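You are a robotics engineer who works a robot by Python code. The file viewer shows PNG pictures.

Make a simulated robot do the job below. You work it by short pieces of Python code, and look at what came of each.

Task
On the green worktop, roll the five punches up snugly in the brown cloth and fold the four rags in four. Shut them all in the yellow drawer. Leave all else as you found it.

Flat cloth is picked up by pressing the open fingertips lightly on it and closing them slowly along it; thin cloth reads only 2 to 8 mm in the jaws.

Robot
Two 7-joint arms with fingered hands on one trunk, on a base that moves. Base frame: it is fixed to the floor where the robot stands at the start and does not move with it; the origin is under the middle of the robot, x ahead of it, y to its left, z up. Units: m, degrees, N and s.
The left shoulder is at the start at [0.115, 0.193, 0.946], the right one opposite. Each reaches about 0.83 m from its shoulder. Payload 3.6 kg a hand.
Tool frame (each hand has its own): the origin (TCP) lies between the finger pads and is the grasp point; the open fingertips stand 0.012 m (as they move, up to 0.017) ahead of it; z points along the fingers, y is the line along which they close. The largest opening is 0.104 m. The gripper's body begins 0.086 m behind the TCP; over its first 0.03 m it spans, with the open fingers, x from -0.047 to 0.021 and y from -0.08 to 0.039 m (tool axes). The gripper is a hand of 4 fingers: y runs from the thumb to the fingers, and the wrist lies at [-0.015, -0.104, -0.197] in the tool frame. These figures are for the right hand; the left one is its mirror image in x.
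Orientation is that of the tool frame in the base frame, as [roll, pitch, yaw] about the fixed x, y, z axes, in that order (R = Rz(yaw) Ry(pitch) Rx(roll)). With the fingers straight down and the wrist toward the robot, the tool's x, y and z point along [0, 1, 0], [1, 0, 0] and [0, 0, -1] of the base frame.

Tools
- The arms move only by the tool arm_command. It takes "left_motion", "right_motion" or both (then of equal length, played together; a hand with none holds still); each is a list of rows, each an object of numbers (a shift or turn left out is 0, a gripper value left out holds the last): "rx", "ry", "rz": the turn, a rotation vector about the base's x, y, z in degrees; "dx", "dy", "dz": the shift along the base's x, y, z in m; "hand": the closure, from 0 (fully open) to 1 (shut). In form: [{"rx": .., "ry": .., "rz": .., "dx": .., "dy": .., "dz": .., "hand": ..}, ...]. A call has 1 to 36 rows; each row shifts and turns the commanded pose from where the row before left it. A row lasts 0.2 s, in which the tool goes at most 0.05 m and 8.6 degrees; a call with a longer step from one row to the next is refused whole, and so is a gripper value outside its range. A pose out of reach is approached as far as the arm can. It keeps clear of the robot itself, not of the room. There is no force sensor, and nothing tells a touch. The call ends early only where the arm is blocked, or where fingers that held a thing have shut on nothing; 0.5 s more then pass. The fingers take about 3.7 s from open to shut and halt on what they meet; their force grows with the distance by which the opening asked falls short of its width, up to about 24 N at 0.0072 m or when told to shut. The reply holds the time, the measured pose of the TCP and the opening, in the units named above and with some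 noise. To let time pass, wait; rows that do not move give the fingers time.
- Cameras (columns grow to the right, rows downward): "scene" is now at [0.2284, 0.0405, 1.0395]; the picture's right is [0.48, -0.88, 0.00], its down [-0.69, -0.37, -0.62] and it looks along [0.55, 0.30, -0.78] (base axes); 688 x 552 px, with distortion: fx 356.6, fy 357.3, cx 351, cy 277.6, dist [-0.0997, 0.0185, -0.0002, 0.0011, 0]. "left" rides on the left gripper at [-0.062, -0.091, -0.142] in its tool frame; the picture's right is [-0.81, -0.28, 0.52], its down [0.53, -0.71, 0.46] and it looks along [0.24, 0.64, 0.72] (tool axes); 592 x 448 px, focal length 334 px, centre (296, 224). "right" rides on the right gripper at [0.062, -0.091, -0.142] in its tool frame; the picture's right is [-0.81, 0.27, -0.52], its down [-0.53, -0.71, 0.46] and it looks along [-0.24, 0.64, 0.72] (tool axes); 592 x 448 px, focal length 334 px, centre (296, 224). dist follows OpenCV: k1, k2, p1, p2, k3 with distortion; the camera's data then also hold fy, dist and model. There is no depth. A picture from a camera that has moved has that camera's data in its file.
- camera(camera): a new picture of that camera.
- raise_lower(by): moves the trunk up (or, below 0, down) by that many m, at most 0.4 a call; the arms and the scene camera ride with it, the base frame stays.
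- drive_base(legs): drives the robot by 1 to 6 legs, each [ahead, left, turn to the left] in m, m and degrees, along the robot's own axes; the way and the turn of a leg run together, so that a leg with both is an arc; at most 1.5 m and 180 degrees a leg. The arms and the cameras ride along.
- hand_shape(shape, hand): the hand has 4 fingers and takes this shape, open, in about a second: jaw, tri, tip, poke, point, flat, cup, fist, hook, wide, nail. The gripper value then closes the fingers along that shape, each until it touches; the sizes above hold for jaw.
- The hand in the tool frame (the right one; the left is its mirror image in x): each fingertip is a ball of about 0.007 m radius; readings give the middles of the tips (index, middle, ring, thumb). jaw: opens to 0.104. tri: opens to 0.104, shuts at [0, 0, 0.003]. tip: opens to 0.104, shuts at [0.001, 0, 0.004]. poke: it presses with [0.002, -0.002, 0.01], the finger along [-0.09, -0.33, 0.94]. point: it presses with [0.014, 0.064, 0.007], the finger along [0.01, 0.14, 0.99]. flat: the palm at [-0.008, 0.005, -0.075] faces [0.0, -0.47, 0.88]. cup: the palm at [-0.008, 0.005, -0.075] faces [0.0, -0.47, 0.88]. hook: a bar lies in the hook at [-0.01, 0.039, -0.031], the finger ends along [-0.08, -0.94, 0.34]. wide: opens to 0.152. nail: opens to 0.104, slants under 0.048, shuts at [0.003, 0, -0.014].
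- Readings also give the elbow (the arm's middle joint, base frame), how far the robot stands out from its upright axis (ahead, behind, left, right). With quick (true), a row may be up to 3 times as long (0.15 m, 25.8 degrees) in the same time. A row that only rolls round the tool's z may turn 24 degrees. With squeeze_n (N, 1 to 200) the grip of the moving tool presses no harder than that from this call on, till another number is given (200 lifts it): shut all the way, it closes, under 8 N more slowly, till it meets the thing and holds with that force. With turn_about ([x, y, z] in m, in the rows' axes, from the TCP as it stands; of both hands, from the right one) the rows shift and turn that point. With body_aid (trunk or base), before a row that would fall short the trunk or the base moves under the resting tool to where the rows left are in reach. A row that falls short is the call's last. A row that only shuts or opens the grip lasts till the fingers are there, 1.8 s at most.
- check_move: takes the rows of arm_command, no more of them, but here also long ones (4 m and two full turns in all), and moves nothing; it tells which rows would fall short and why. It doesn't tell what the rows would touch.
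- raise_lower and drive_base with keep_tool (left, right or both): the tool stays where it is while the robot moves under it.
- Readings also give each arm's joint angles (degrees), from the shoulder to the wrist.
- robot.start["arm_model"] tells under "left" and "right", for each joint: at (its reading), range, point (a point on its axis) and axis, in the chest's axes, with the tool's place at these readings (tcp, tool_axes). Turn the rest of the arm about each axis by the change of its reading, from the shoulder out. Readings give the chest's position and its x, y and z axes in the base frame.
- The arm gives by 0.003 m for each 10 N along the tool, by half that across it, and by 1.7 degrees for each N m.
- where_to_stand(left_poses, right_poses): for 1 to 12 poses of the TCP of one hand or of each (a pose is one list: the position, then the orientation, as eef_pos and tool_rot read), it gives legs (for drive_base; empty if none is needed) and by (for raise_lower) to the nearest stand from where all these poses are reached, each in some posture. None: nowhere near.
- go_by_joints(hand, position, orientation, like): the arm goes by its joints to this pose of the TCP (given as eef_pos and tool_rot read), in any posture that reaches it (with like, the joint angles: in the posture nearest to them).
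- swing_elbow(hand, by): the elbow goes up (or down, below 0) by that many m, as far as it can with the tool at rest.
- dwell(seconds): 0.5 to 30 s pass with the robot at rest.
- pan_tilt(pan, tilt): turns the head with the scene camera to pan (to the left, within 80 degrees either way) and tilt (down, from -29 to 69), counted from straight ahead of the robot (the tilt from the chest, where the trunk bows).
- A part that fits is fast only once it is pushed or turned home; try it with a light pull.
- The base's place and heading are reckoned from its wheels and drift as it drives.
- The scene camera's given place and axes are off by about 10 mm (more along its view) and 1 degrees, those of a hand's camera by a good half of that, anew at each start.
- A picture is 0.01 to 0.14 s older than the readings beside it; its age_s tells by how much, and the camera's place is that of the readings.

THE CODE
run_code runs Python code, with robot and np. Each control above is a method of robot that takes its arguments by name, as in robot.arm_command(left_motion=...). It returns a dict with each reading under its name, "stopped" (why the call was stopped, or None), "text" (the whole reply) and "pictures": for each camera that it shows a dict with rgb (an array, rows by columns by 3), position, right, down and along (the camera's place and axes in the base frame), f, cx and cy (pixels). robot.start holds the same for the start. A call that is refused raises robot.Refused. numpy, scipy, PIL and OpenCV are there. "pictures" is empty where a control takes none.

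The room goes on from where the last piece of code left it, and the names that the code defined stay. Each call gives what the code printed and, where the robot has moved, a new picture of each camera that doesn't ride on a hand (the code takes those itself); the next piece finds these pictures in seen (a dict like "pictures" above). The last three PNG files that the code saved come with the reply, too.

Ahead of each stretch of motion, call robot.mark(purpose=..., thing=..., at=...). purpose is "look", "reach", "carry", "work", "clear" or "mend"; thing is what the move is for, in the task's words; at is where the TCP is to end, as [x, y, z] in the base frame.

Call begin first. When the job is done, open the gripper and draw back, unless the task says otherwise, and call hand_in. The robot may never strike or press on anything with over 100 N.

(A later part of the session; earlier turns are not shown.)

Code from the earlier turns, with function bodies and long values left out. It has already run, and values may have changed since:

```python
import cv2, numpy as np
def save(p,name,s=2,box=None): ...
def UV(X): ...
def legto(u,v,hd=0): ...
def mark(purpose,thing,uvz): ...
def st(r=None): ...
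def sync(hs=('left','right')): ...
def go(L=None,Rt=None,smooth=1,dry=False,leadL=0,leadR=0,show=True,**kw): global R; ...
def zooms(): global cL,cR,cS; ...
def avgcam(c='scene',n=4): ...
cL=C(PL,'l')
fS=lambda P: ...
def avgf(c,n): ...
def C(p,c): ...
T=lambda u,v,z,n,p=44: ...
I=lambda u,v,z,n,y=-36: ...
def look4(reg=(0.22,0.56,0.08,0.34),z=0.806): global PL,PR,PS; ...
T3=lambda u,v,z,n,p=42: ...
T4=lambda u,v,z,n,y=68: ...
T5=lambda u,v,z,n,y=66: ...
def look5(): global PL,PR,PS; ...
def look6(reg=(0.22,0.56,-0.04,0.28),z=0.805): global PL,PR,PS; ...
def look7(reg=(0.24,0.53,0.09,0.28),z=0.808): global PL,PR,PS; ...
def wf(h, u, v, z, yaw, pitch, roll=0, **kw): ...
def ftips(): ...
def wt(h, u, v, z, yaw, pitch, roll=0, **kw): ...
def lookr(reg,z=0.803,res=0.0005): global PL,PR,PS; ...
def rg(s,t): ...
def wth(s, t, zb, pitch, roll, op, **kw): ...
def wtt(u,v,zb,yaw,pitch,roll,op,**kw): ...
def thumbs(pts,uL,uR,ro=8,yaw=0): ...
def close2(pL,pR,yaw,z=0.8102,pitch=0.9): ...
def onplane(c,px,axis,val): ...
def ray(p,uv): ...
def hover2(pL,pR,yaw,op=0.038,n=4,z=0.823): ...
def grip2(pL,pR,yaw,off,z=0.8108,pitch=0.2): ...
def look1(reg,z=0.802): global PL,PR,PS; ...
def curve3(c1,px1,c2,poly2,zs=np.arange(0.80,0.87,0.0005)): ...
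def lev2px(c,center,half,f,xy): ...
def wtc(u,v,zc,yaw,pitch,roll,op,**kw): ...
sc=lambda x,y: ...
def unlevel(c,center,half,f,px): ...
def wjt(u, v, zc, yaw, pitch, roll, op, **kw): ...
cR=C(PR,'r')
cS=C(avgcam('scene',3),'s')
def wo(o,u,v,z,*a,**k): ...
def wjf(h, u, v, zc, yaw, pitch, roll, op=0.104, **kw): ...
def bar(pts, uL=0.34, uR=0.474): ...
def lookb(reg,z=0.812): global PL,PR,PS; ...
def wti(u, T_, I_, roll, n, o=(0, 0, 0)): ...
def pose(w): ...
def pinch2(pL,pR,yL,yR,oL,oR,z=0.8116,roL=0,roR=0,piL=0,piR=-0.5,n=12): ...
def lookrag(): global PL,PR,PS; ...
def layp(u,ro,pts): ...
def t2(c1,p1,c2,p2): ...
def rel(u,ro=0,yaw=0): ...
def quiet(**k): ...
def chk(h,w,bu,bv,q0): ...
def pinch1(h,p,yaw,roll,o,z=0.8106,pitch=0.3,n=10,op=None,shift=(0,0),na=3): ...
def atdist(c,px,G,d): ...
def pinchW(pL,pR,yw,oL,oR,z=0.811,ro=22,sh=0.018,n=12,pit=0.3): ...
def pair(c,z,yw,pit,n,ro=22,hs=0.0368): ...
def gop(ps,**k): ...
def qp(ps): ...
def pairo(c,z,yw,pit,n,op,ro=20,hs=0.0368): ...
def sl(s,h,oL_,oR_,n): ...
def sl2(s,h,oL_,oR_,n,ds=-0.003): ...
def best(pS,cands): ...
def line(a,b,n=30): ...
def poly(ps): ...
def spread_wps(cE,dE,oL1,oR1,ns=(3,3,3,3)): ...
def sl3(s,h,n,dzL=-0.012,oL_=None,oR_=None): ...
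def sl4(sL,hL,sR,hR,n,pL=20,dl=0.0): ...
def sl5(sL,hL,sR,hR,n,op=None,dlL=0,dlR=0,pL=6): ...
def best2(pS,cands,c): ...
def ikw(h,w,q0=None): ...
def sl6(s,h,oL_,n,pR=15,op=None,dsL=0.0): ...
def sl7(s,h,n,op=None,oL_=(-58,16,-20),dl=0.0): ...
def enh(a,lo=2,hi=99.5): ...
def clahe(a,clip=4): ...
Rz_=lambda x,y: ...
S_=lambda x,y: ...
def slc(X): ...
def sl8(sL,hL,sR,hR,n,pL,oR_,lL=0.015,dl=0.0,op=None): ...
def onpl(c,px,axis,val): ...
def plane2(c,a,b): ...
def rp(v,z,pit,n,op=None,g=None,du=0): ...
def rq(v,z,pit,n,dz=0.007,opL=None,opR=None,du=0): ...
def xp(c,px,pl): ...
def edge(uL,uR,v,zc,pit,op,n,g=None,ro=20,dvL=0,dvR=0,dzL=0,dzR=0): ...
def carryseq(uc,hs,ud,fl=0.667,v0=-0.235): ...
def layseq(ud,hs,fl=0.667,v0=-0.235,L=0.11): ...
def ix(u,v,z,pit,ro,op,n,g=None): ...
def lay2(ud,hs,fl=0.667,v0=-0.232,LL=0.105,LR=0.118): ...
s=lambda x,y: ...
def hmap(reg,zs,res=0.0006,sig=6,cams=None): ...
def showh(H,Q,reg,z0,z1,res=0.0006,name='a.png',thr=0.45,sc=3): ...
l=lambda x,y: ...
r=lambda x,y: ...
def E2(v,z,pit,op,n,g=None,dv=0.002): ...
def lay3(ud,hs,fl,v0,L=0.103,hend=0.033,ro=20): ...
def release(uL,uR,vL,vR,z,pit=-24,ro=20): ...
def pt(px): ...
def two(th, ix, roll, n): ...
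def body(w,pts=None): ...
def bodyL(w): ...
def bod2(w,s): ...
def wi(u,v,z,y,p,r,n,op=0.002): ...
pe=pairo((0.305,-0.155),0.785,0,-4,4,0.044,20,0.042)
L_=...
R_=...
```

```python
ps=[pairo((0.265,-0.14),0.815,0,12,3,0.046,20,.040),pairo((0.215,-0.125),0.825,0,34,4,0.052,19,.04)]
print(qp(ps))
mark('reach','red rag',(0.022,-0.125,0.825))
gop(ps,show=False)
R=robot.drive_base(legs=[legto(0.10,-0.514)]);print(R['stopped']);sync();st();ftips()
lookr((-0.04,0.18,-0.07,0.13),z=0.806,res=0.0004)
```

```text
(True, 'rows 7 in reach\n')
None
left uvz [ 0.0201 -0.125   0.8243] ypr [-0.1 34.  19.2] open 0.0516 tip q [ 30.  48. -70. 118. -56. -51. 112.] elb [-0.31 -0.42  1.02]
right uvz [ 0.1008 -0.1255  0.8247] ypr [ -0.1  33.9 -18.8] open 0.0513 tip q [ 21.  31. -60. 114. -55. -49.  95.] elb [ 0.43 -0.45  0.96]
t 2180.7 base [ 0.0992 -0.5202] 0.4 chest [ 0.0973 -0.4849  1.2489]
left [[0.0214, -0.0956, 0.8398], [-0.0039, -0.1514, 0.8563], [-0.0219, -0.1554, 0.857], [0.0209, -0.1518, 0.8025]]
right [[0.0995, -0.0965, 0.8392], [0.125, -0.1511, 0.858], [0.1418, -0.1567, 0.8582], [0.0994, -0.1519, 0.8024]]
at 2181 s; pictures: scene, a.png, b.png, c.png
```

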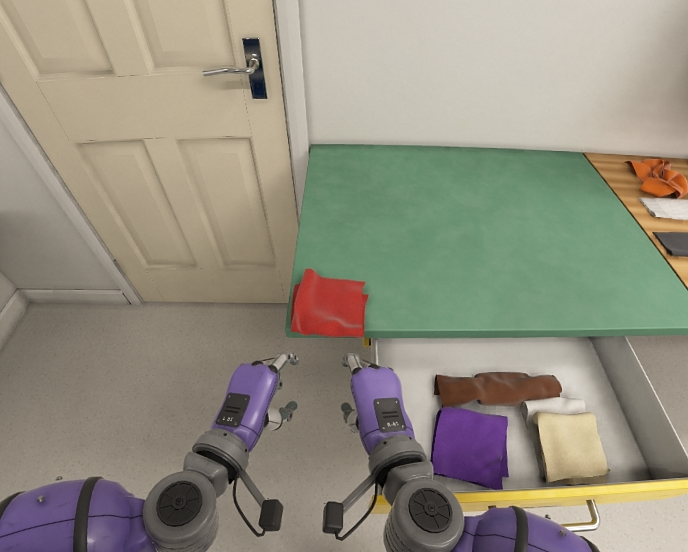

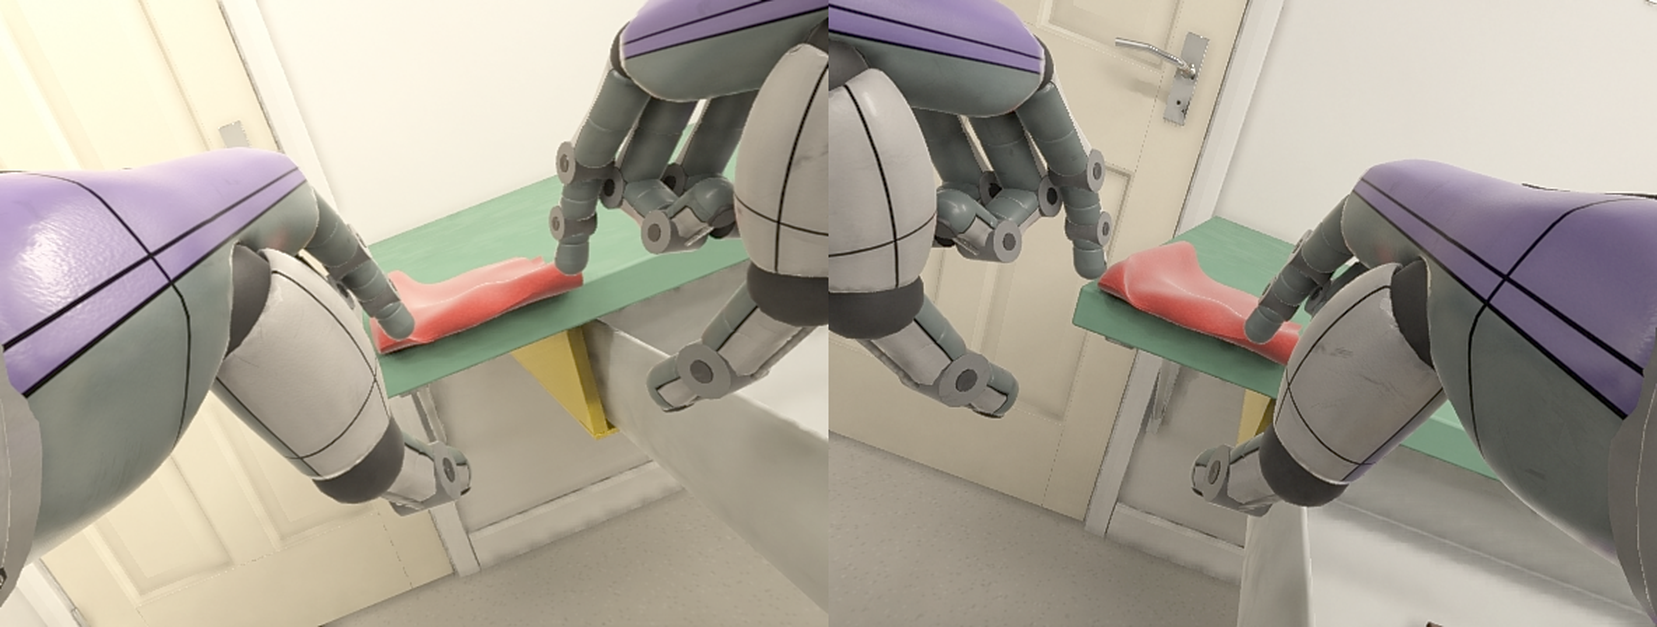

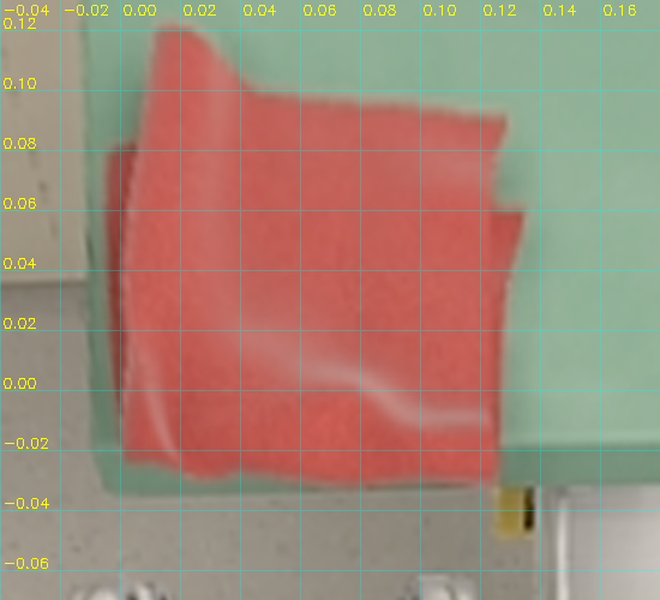

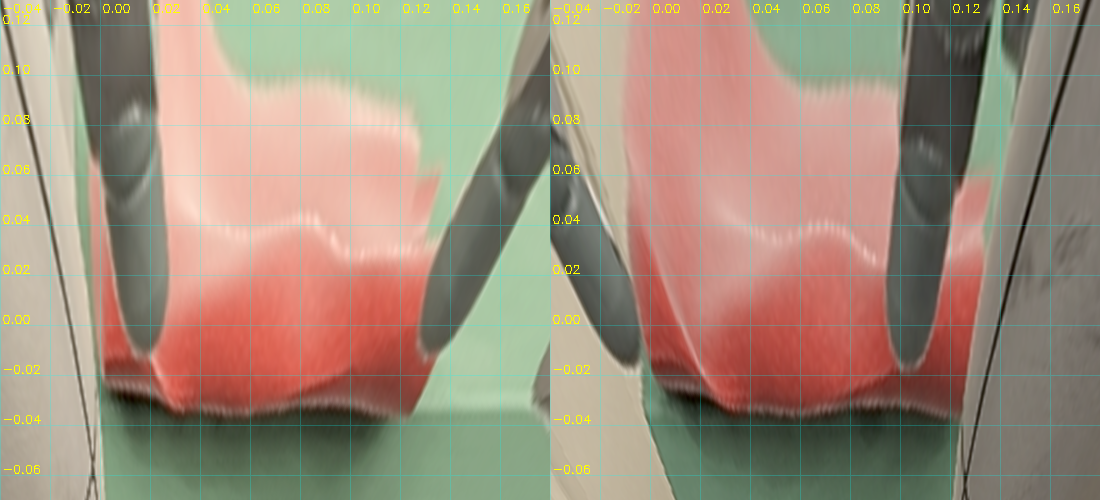

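```python
PL=avgcam('left',6);PR=avgcam('right',6);PS=avgcam('scene',6);zooms()
save(PL,'a.png',6,(250,160,470,300));save(PR,'b.png',6,(160,150,380,300));save(PS,'c.png',9,(275,255,385,350))
```

```text
at 2181 s; pictures: a.png, b.png, c.png
```

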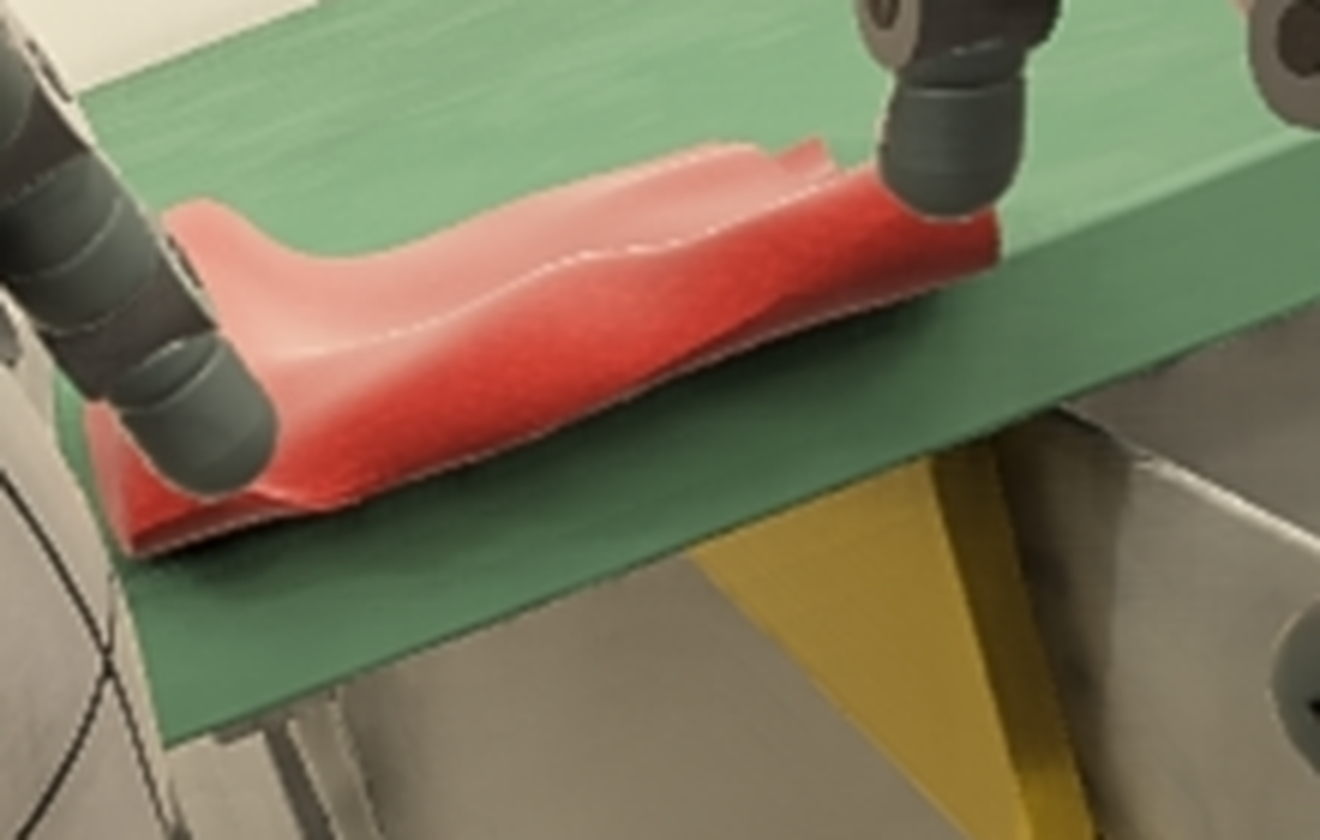

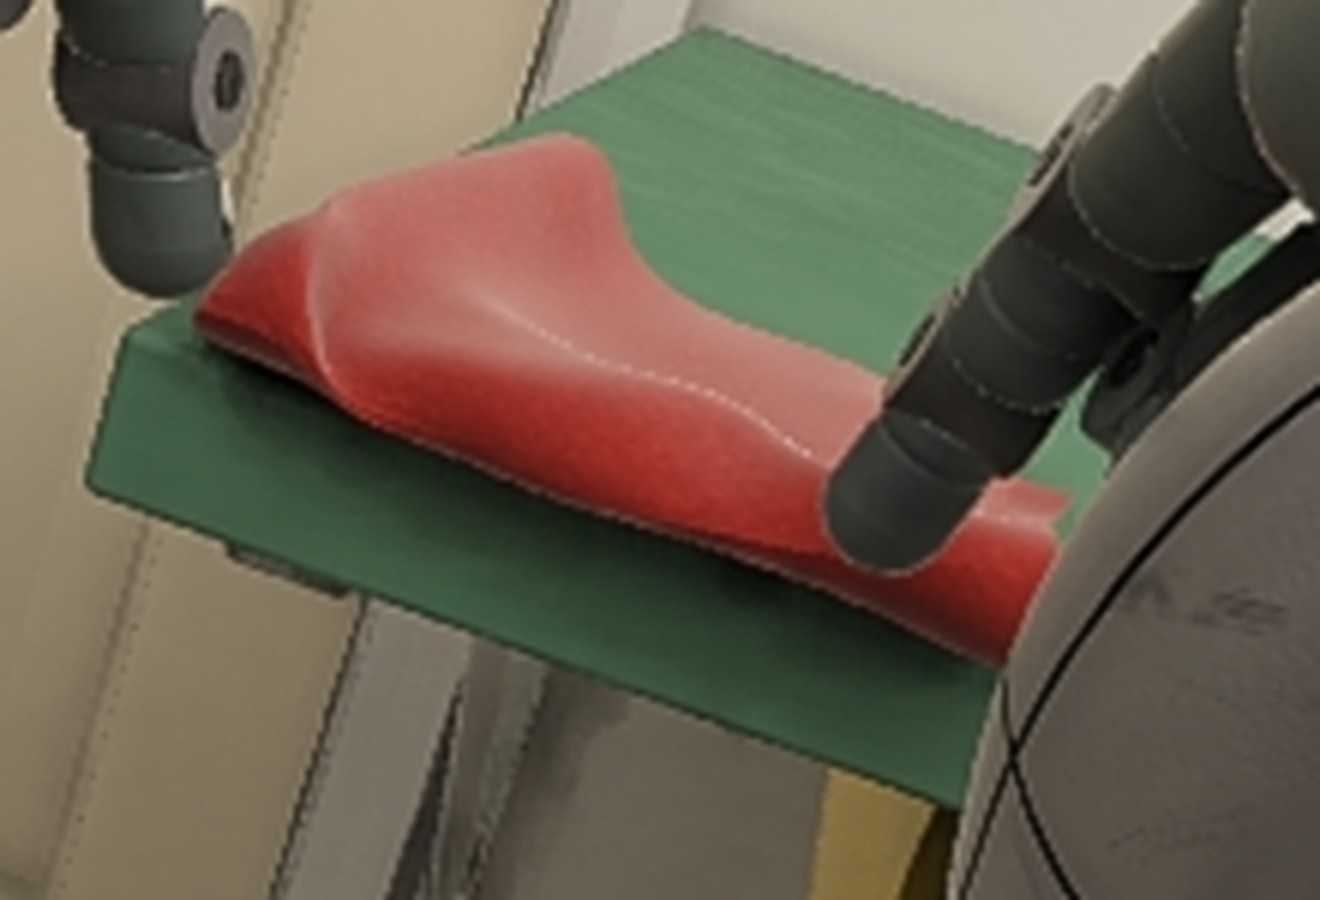

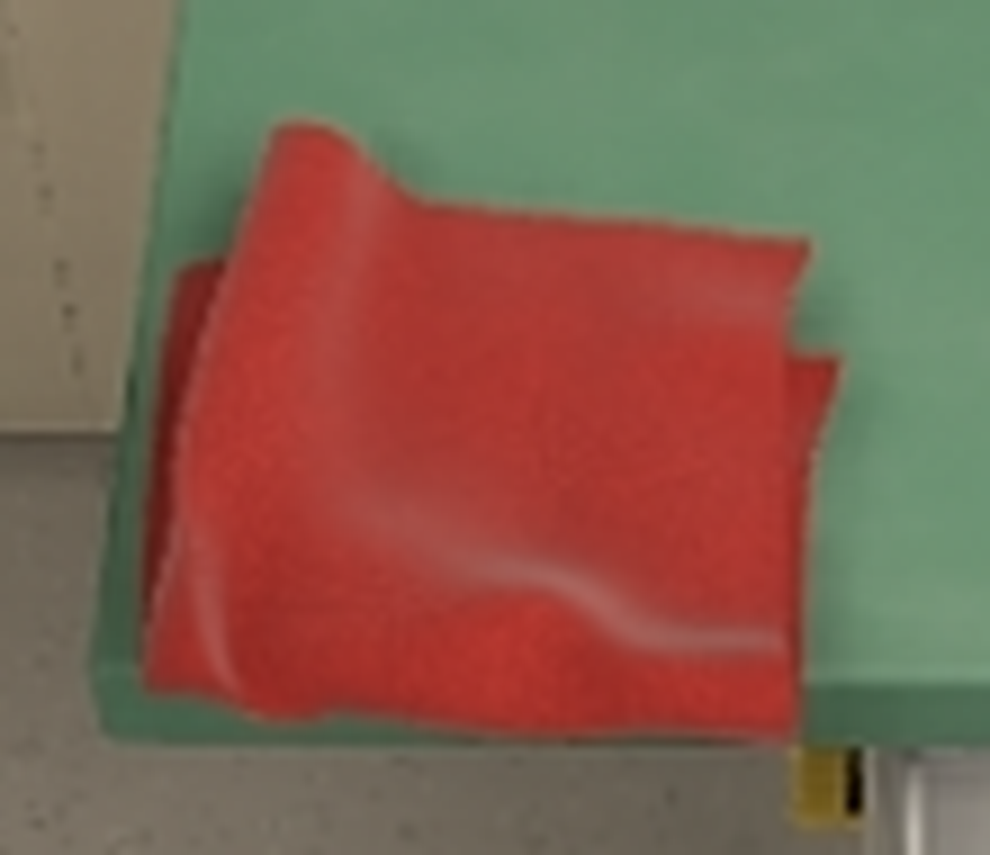

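```python
def pL(x,y): return (250+x/6,160+y/6)
def pR(x,y): return (160+x/6,150+y/6)
def pS(x,y): return (275+x/9,255+y/9)
print('slab corner low',t2(cL,pL(166,747),cR,pR(86,485)),'top',t2(cL,pL(118,572),cR,pR(125,333)))
print('spine left low',t2(cL,pL(130,555),cR,pR(196,325)))
print('spine bulge',t2(cL,pL(315,508),cR,pR(365,420)))
print('right end low',t2(cL,pL(998,262),cR,pR(1005,662)))
print('crease top',t2(cL,pL(205,198),cR,pR(570,133)))
print('low corner',t2(cL,pL(820,140),cR,pR(1066,497)),t2(cL,pL(820,140),cS,pS(840,360)))
print('slab lower edge',[onpl(cL,pL(*p),2,0.772) for p in [(166,747),(690,545),(1300,305)]],[onpl(cR,pR(*p),2,0.772) for p in [(86,485),(600,680),(950,810)]])
print('slab top edge',[onpl(cL,pL(*p),2,0.7995) for p in [(1020,258),(1300,145)]],[onpl(cS,pS(*p),2,0.7995) for p in [(820,680),(980,680)]])
print('spine S',[onpl(cS,pS(*p),2,0.807) for p in [(145,690),(280,718),(560,735),(800,738)]])
reg=(-0.015,0.145,-0.045,0.11)
H,Q=hmap(reg,np.arange(0.797,0.845,0.0008),sig=6,cams=(cL,cR))
showh(H,Q,reg,0.80,0.84,name='a.png',thr=0.4)
```

```text
slab corner low (array([-0.003, -0.031,  0.781]), 0.0007) top (array([ 0.001, -0.043,  0.81 ]), 0.002)
spine left low (array([ 0.001, -0.015,  0.804]), 0.0005)
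spine bulge (array([ 0.028, -0.014,  0.799]), 0.0008)
right end low (array([ 0.125, -0.034,  0.806]), 0.0008)
crease top (array([0.03 , 0.07 , 0.833]), 0.0011)
low corner (array([0.137, 0.062, 0.804]), 0.0002) (array([0.136, 0.059, 0.805]), 0.0004)
slab lower edge [array([-0.0053, -0.012 ,  0.772 ]), array([ 0.0785, -0.0107,  0.772 ]), array([ 0.1786, -0.0076,  0.772 ])] [array([-0.0103, -0.0106,  0.772 ]), array([ 0.0728, -0.0113,  0.772 ]), array([ 0.1293, -0.0108,  0.772 ])]
slab top edge [array([ 0.1338, -0.0201,  0.7995]), array([ 0.1783, -0.0172,  0.7995])] [array([ 0.1312, -0.0145,  0.7995]), array([ 0.1621, -0.0137,  0.7995])]
spine S [array([ 0.0028, -0.0251,  0.807 ]), array([ 0.029 , -0.0304,  0.807 ]), array([ 0.0819, -0.0326,  0.807 ]), array([ 0.1269, -0.032 ,  0.807 ])]
at 2181 s; pictures: a.png
```

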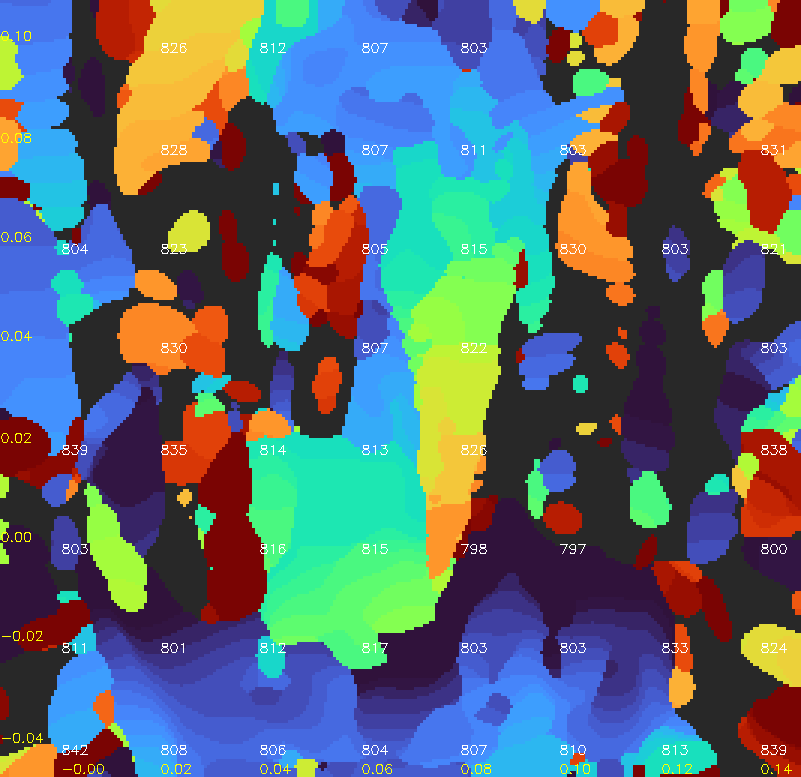

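```python
uLp,uRp,RO=0.026,0.105,18
ap=[E2(-0.115,0.795,46,0.05,2,dv=0),E2(-0.07,0.789,55,0.046,2,dv=0),E2(-0.030,0.789,57,0.044,3,dv=0)]
cl=[E2(-0.0205,0.791,57,0.04,1,dv=0),E2(-0.0205,0.801,57,0.026,3,dv=0),E2(-0.0205,0.8045,57,0.010,3,dv=0),E2(-0.0205,0.805,57,0.002,3,g=1,dv=0)]
print(qp(ap+cl))
mark('reach','red rag',(0.026,-0.016,0.812))
gop(ap,squeeze_n=7);ftips()
PS,PL,PR=avgcam('scene',3),avgcam('left',3),avgcam('right',3);zooms()
save(PL,'a.png',3.5,(190,130,560,400));save(PR,'b.png',3.5,(40,130,410,400));save(PS,'c.png',8,(270,255,395,375))
```

```text
(True, 'rows 17 in reach\n')
left uvz [ 0.0261 -0.0172  0.8153] ypr [ 0.3 57.2 18.1] open 0.0447 tip q [ 37.  33. -69.  85. -92. -51. 141.] elb [-0.24 -0.38  0.98]
right uvz [ 0.107  -0.0171  0.8156] ypr [  0.1  56.8 -18.3] open 0.0444 tip q [ 32.  22. -61.  82. -97. -46. 135.] elb [ 0.39 -0.39  0.95]
t 2182.7 base [ 0.0992 -0.5202] 0.4 chest [ 0.0988 -0.4853  1.2489]
 err left [ 1.2 -0.2  0.2] tips z [0.8301 0.8275 0.8268 0.7822]
 err right [ 0.9 -0.1  0.5] tips z [0.831  0.8295 0.8271 0.7817]
left [[0.0276, 0.0022, 0.8371], [0.0031, -0.0547, 0.8345], [-0.0148, -0.059, 0.8338], [0.0276, -0.0307, 0.7892]]
right [[0.1056, 0.002, 0.838], [0.1309, -0.0538, 0.8365], [0.1476, -0.0569, 0.8341], [0.1062, -0.0322, 0.7887]]
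at 2183 s; pictures: scene, a.png, b.png, c.png
```

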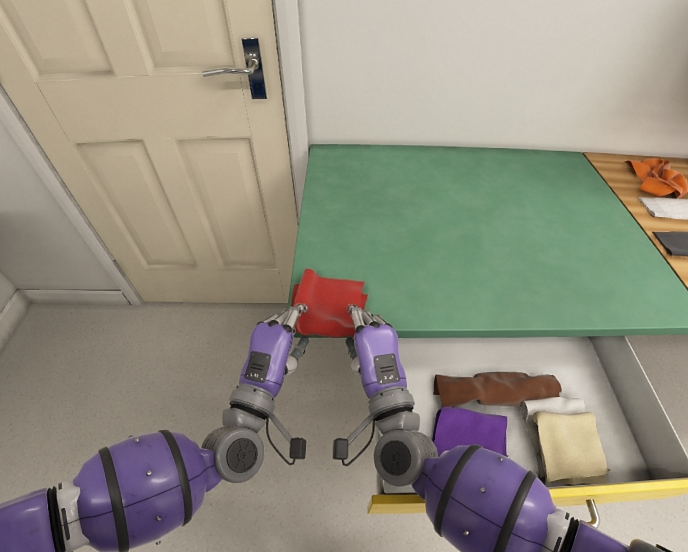

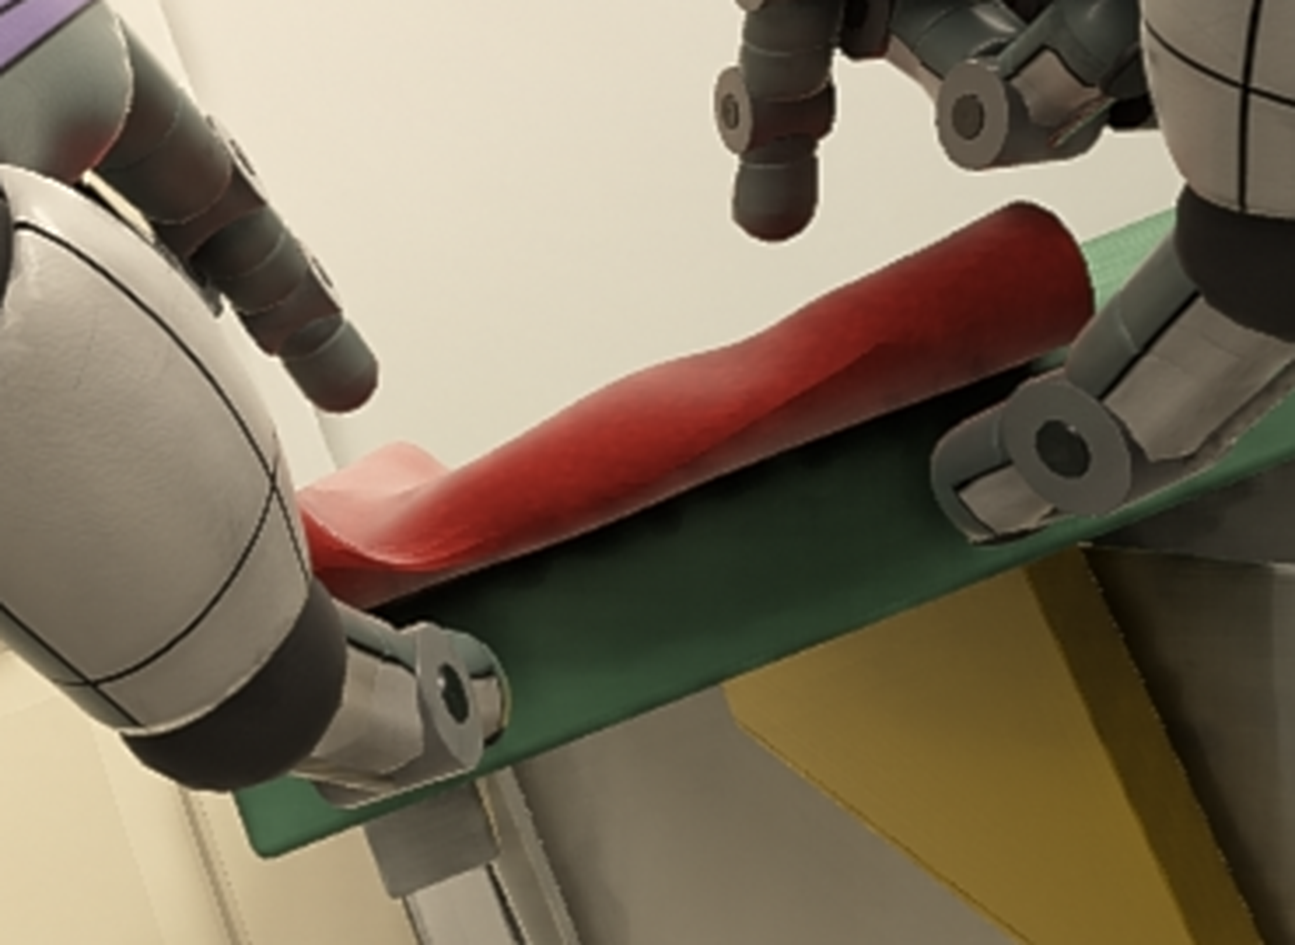

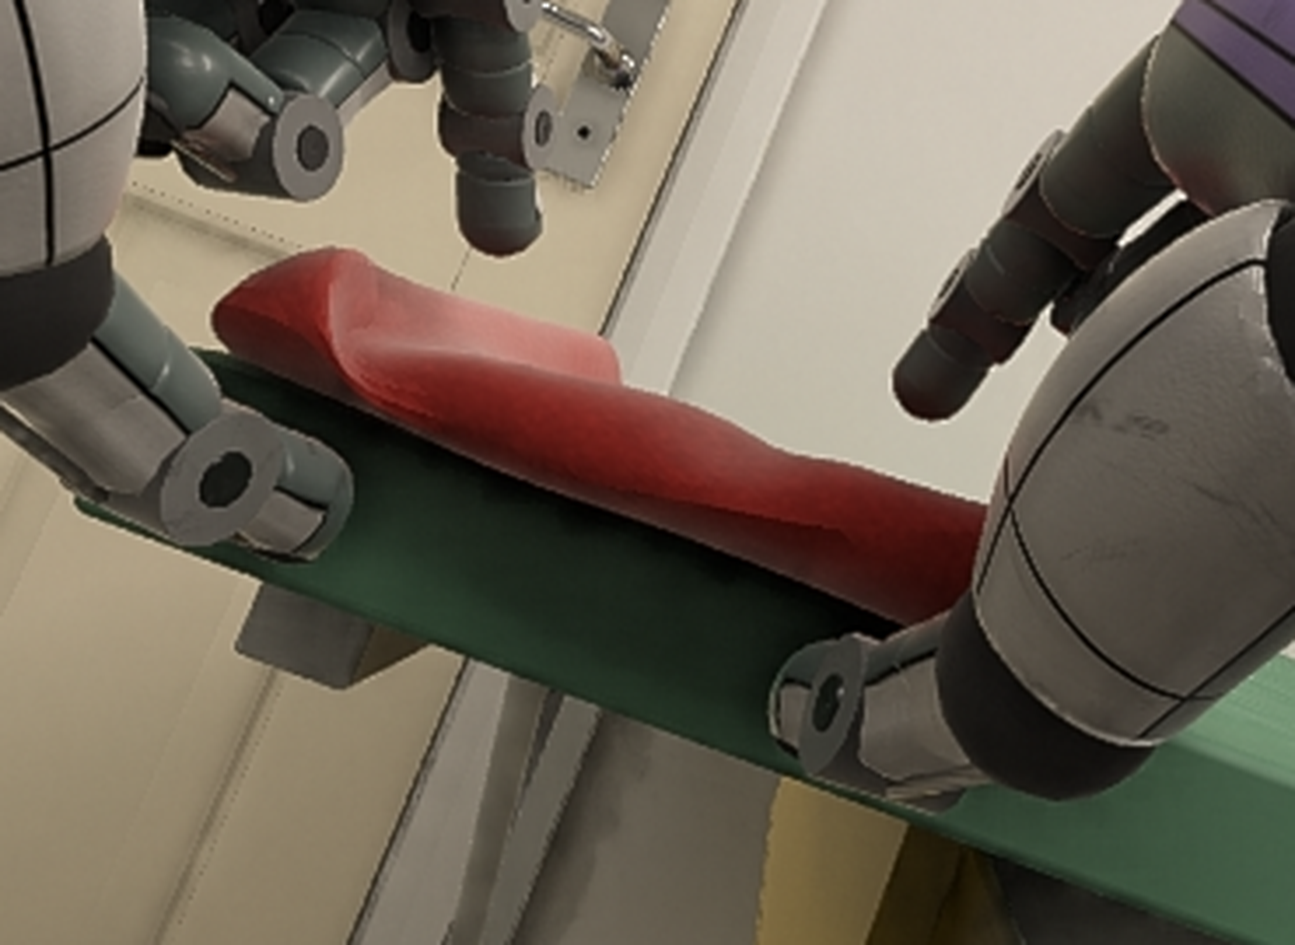

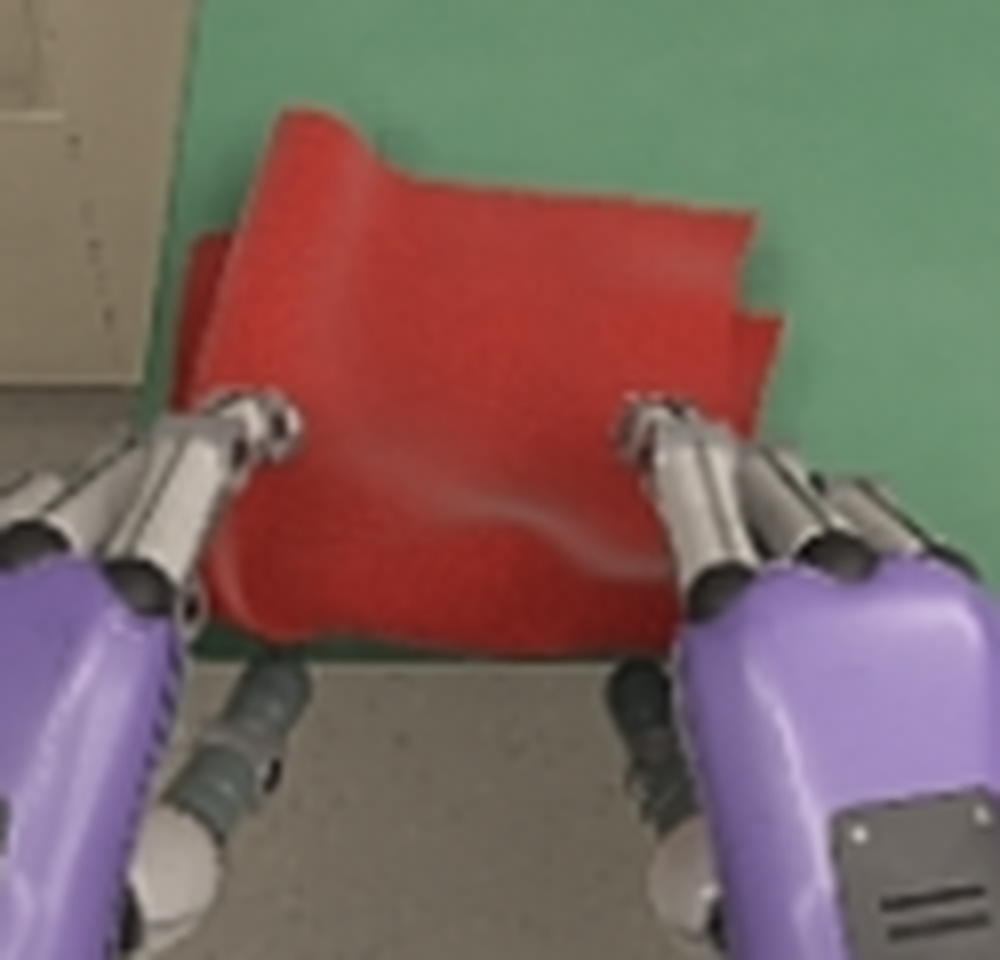

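```python
def pL(x,y): return (190+x/3.5,130+y/3.5)
def pR(x,y): return (40+x/3.5,130+y/3.5)
print('corner',t2(cL,pL(268,857),cR,pR(77,508)))
print('kink on spine',t2(cL,pL(882,345),cR,pR(850,537)))
print('bulge',t2(cL,pL(440,568),cR,pR(400,412)))
print('bracket',t2(cL,pL(497,853),cR,pR(345,688)))
print('lower edge',[onpl(cL,pL(*p),2,0.772) for p in [(268,857),(720,686),(1080,545)]],[onpl(cR,pR(*p),2,0.772) for p in [(77,510),(470,657),(780,776)]])
print(UV(np.array(cL['position'])),UV(np.array(cR['position'])))
print('spine S',[onpl(cS,(270+x/8,255+y/8),2,0.809) for x,y in [(280,640),(520,653),(650,653)]],'thumbs',[onpl(cS,(270+x/8,255+y/8),2,0.789) for x,y in [(280,680),(638,688)]])
```

```text
corner (array([-0.008, -0.016,  0.773]), 0.0001)
kink on spine (array([ 0.101, -0.026,  0.81 ]), 0.0005)
bulge (array([ 0.031, -0.017,  0.803]), 0.0001)
bracket (array([0.019, 0.05 , 0.742]), 0.0005)
lower edge [array([-0.0095, -0.0106,  0.772 ]), array([ 0.0631, -0.0126,  0.772 ]), array([ 0.1209, -0.0116,  0.772 ])] [array([-0.0099, -0.0125,  0.772 ]), array([ 0.0534, -0.0119,  0.772 ]), array([ 0.1041, -0.0131,  0.772 ])]
[ 0.0358 -0.1946  0.8173] [ 0.0943 -0.1981  0.8209]
spine S [array([ 0.0285, -0.0321,  0.809 ]), array([ 0.0793, -0.0338,  0.809 ]), array([ 0.1066, -0.0331,  0.809 ])] thumbs [array([ 0.0265, -0.0301,  0.789 ]), array([ 0.1042, -0.0299,  0.789 ])]
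at 2183 s; pictures: none, as the robot has not moved
```

```python
cl=[E2(-0.021,0.790,57,0.04,1,dv=0.001),E2(-0.021,0.801,57,0.026,3,dv=0.001),E2(-0.021,0.8045,57,0.010,3,dv=0.001),E2(-0.021,0.805,57,0.002,3,g=1,dv=0.001)]
gop(cl,smooth=0,squeeze_n=7);ftips()
def lk3():
    global PS,PL,PR
    PS,PL,PR=avgcam('scene',3),avgcam('left',3),avgcam('right',3);zooms()
    save(PL,'a.png',3.2,(190,130,560,400));save(PR,'b.png',3.2,(40,130,410,400));save(PS,'c.png',7,(265,245,400,385))
lk3()
```

```text
left uvz [ 0.0257 -0.0195  0.8141] ypr [ 0.1 57.2 17.9] open 0.0 tip q [ 38.  33. -71.  85. -92. -52. 141.] elb [-0.24 -0.38  0.98]
right uvz [ 0.1068 -0.0188  0.814 ] ypr [  0.   56.7 -18.2] open 0.0 tip q [ 32.  22. -61.  82. -97. -46. 135.] elb [ 0.39 -0.39  0.95]
t 2185.9 base [ 0.0992 -0.5202] 0.4 chest [ 0.0989 -0.4855  1.2491]
 err left [ 0.8 -0.1  0.6] tips z [0.8081 0.827  0.8256 0.7935]
 err right [ 0.7 -0.4  0.5] tips z [0.8092 0.8298 0.8294 0.7964]
left [[0.0293, -0.0155, 0.8151], [0.004, -0.0576, 0.834], [-0.0151, -0.0605, 0.8326], [0.0264, -0.0231, 0.8005]]
right [[0.1037, -0.0115, 0.8162], [0.1308, -0.0605, 0.8368], [0.1493, -0.0639, 0.8364], [0.1054, -0.0212, 0.8034]]
at 2186 s; pictures: scene, a.png, b.png, c.png
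```

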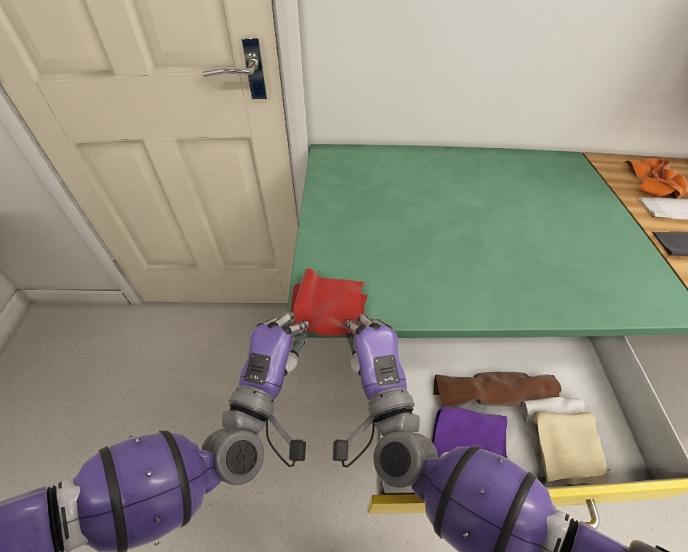

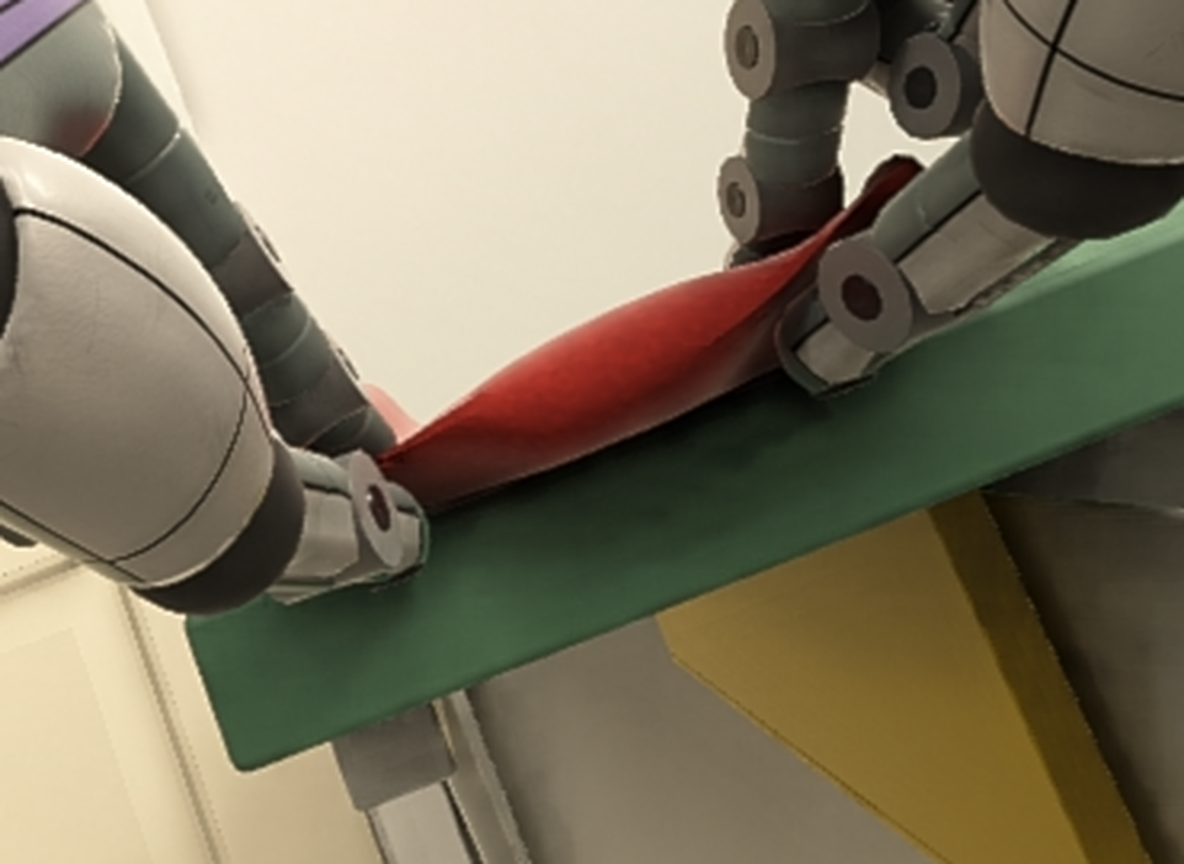

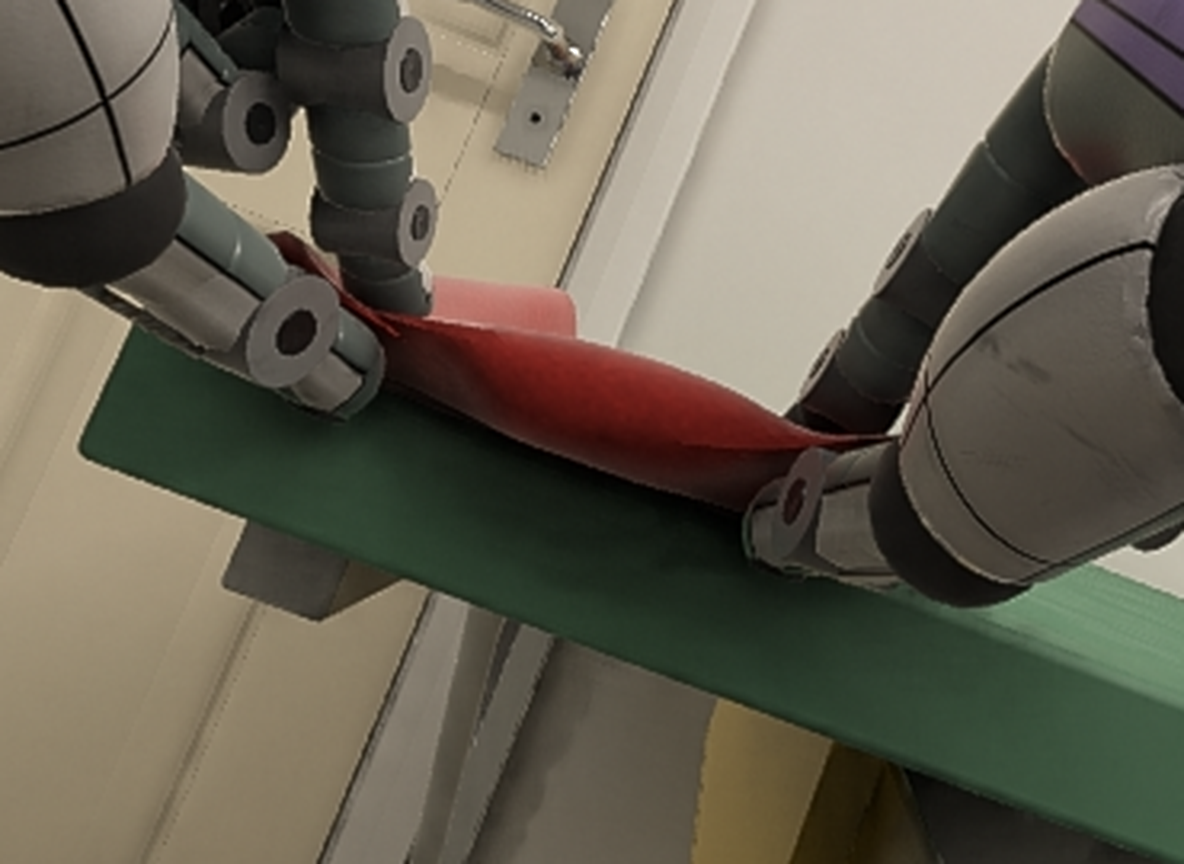

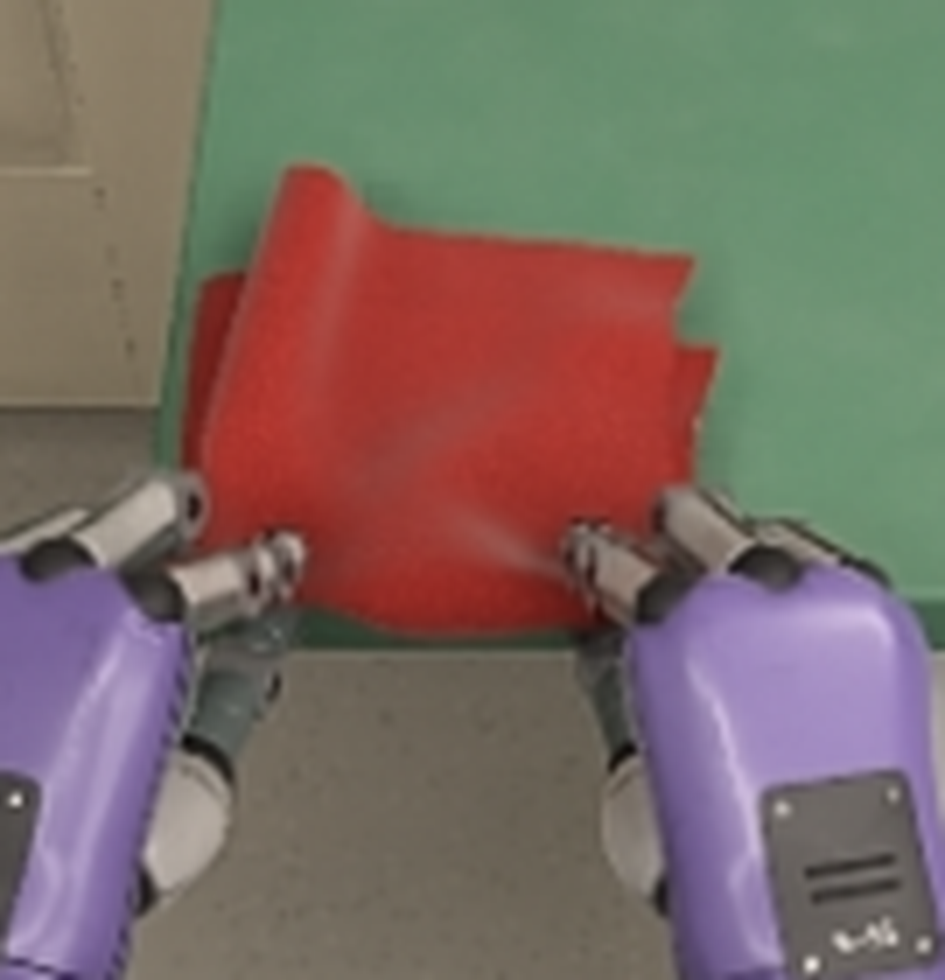

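```python
mark('work','red rag',(0.026,-0.039,0.811))
gop([E2(-0.041,0.802,57,0.002,4,g=1,dv=0.001)],smooth=0,squeeze_n=7);ftips()
lk3()
```

```text
left uvz [ 0.0257 -0.0392  0.8102] ypr [ 0.1 57.2 17.9] open 0.0 tip q [ 35.  34. -71.  87. -93. -54. 140.] elb [-0.25 -0.39  0.98]
right uvz [ 0.1065 -0.0379  0.8106] ypr [  0.1  56.8 -18.3] open 0.0 tip q [ 30.  23. -62.  84. -98. -47. 134.] elb [ 0.39 -0.4   0.95]
t 2187.7 base [ 0.0992 -0.5202] 0.4 chest [ 0.0988 -0.4852  1.2491]
 err left [ 0.8  0.2 -0.3] tips z [0.8042 0.8286 0.8265 0.7902]
 err right [0.4 0.5 0.1] tips z [0.8062 0.8271 0.8276 0.7934]
left [[0.0293, -0.0352, 0.8112], [0.0006, -0.0826, 0.8356], [-0.0178, -0.0859, 0.8335], [0.0274, -0.0415, 0.7972]]
right [[0.1027, -0.0313, 0.8132], [0.1309, -0.0807, 0.8341], [0.1496, -0.0827, 0.8346], [0.105, -0.0394, 0.8004]]
at 2188 s; pictures: scene, a.png, b.png, c.png
```

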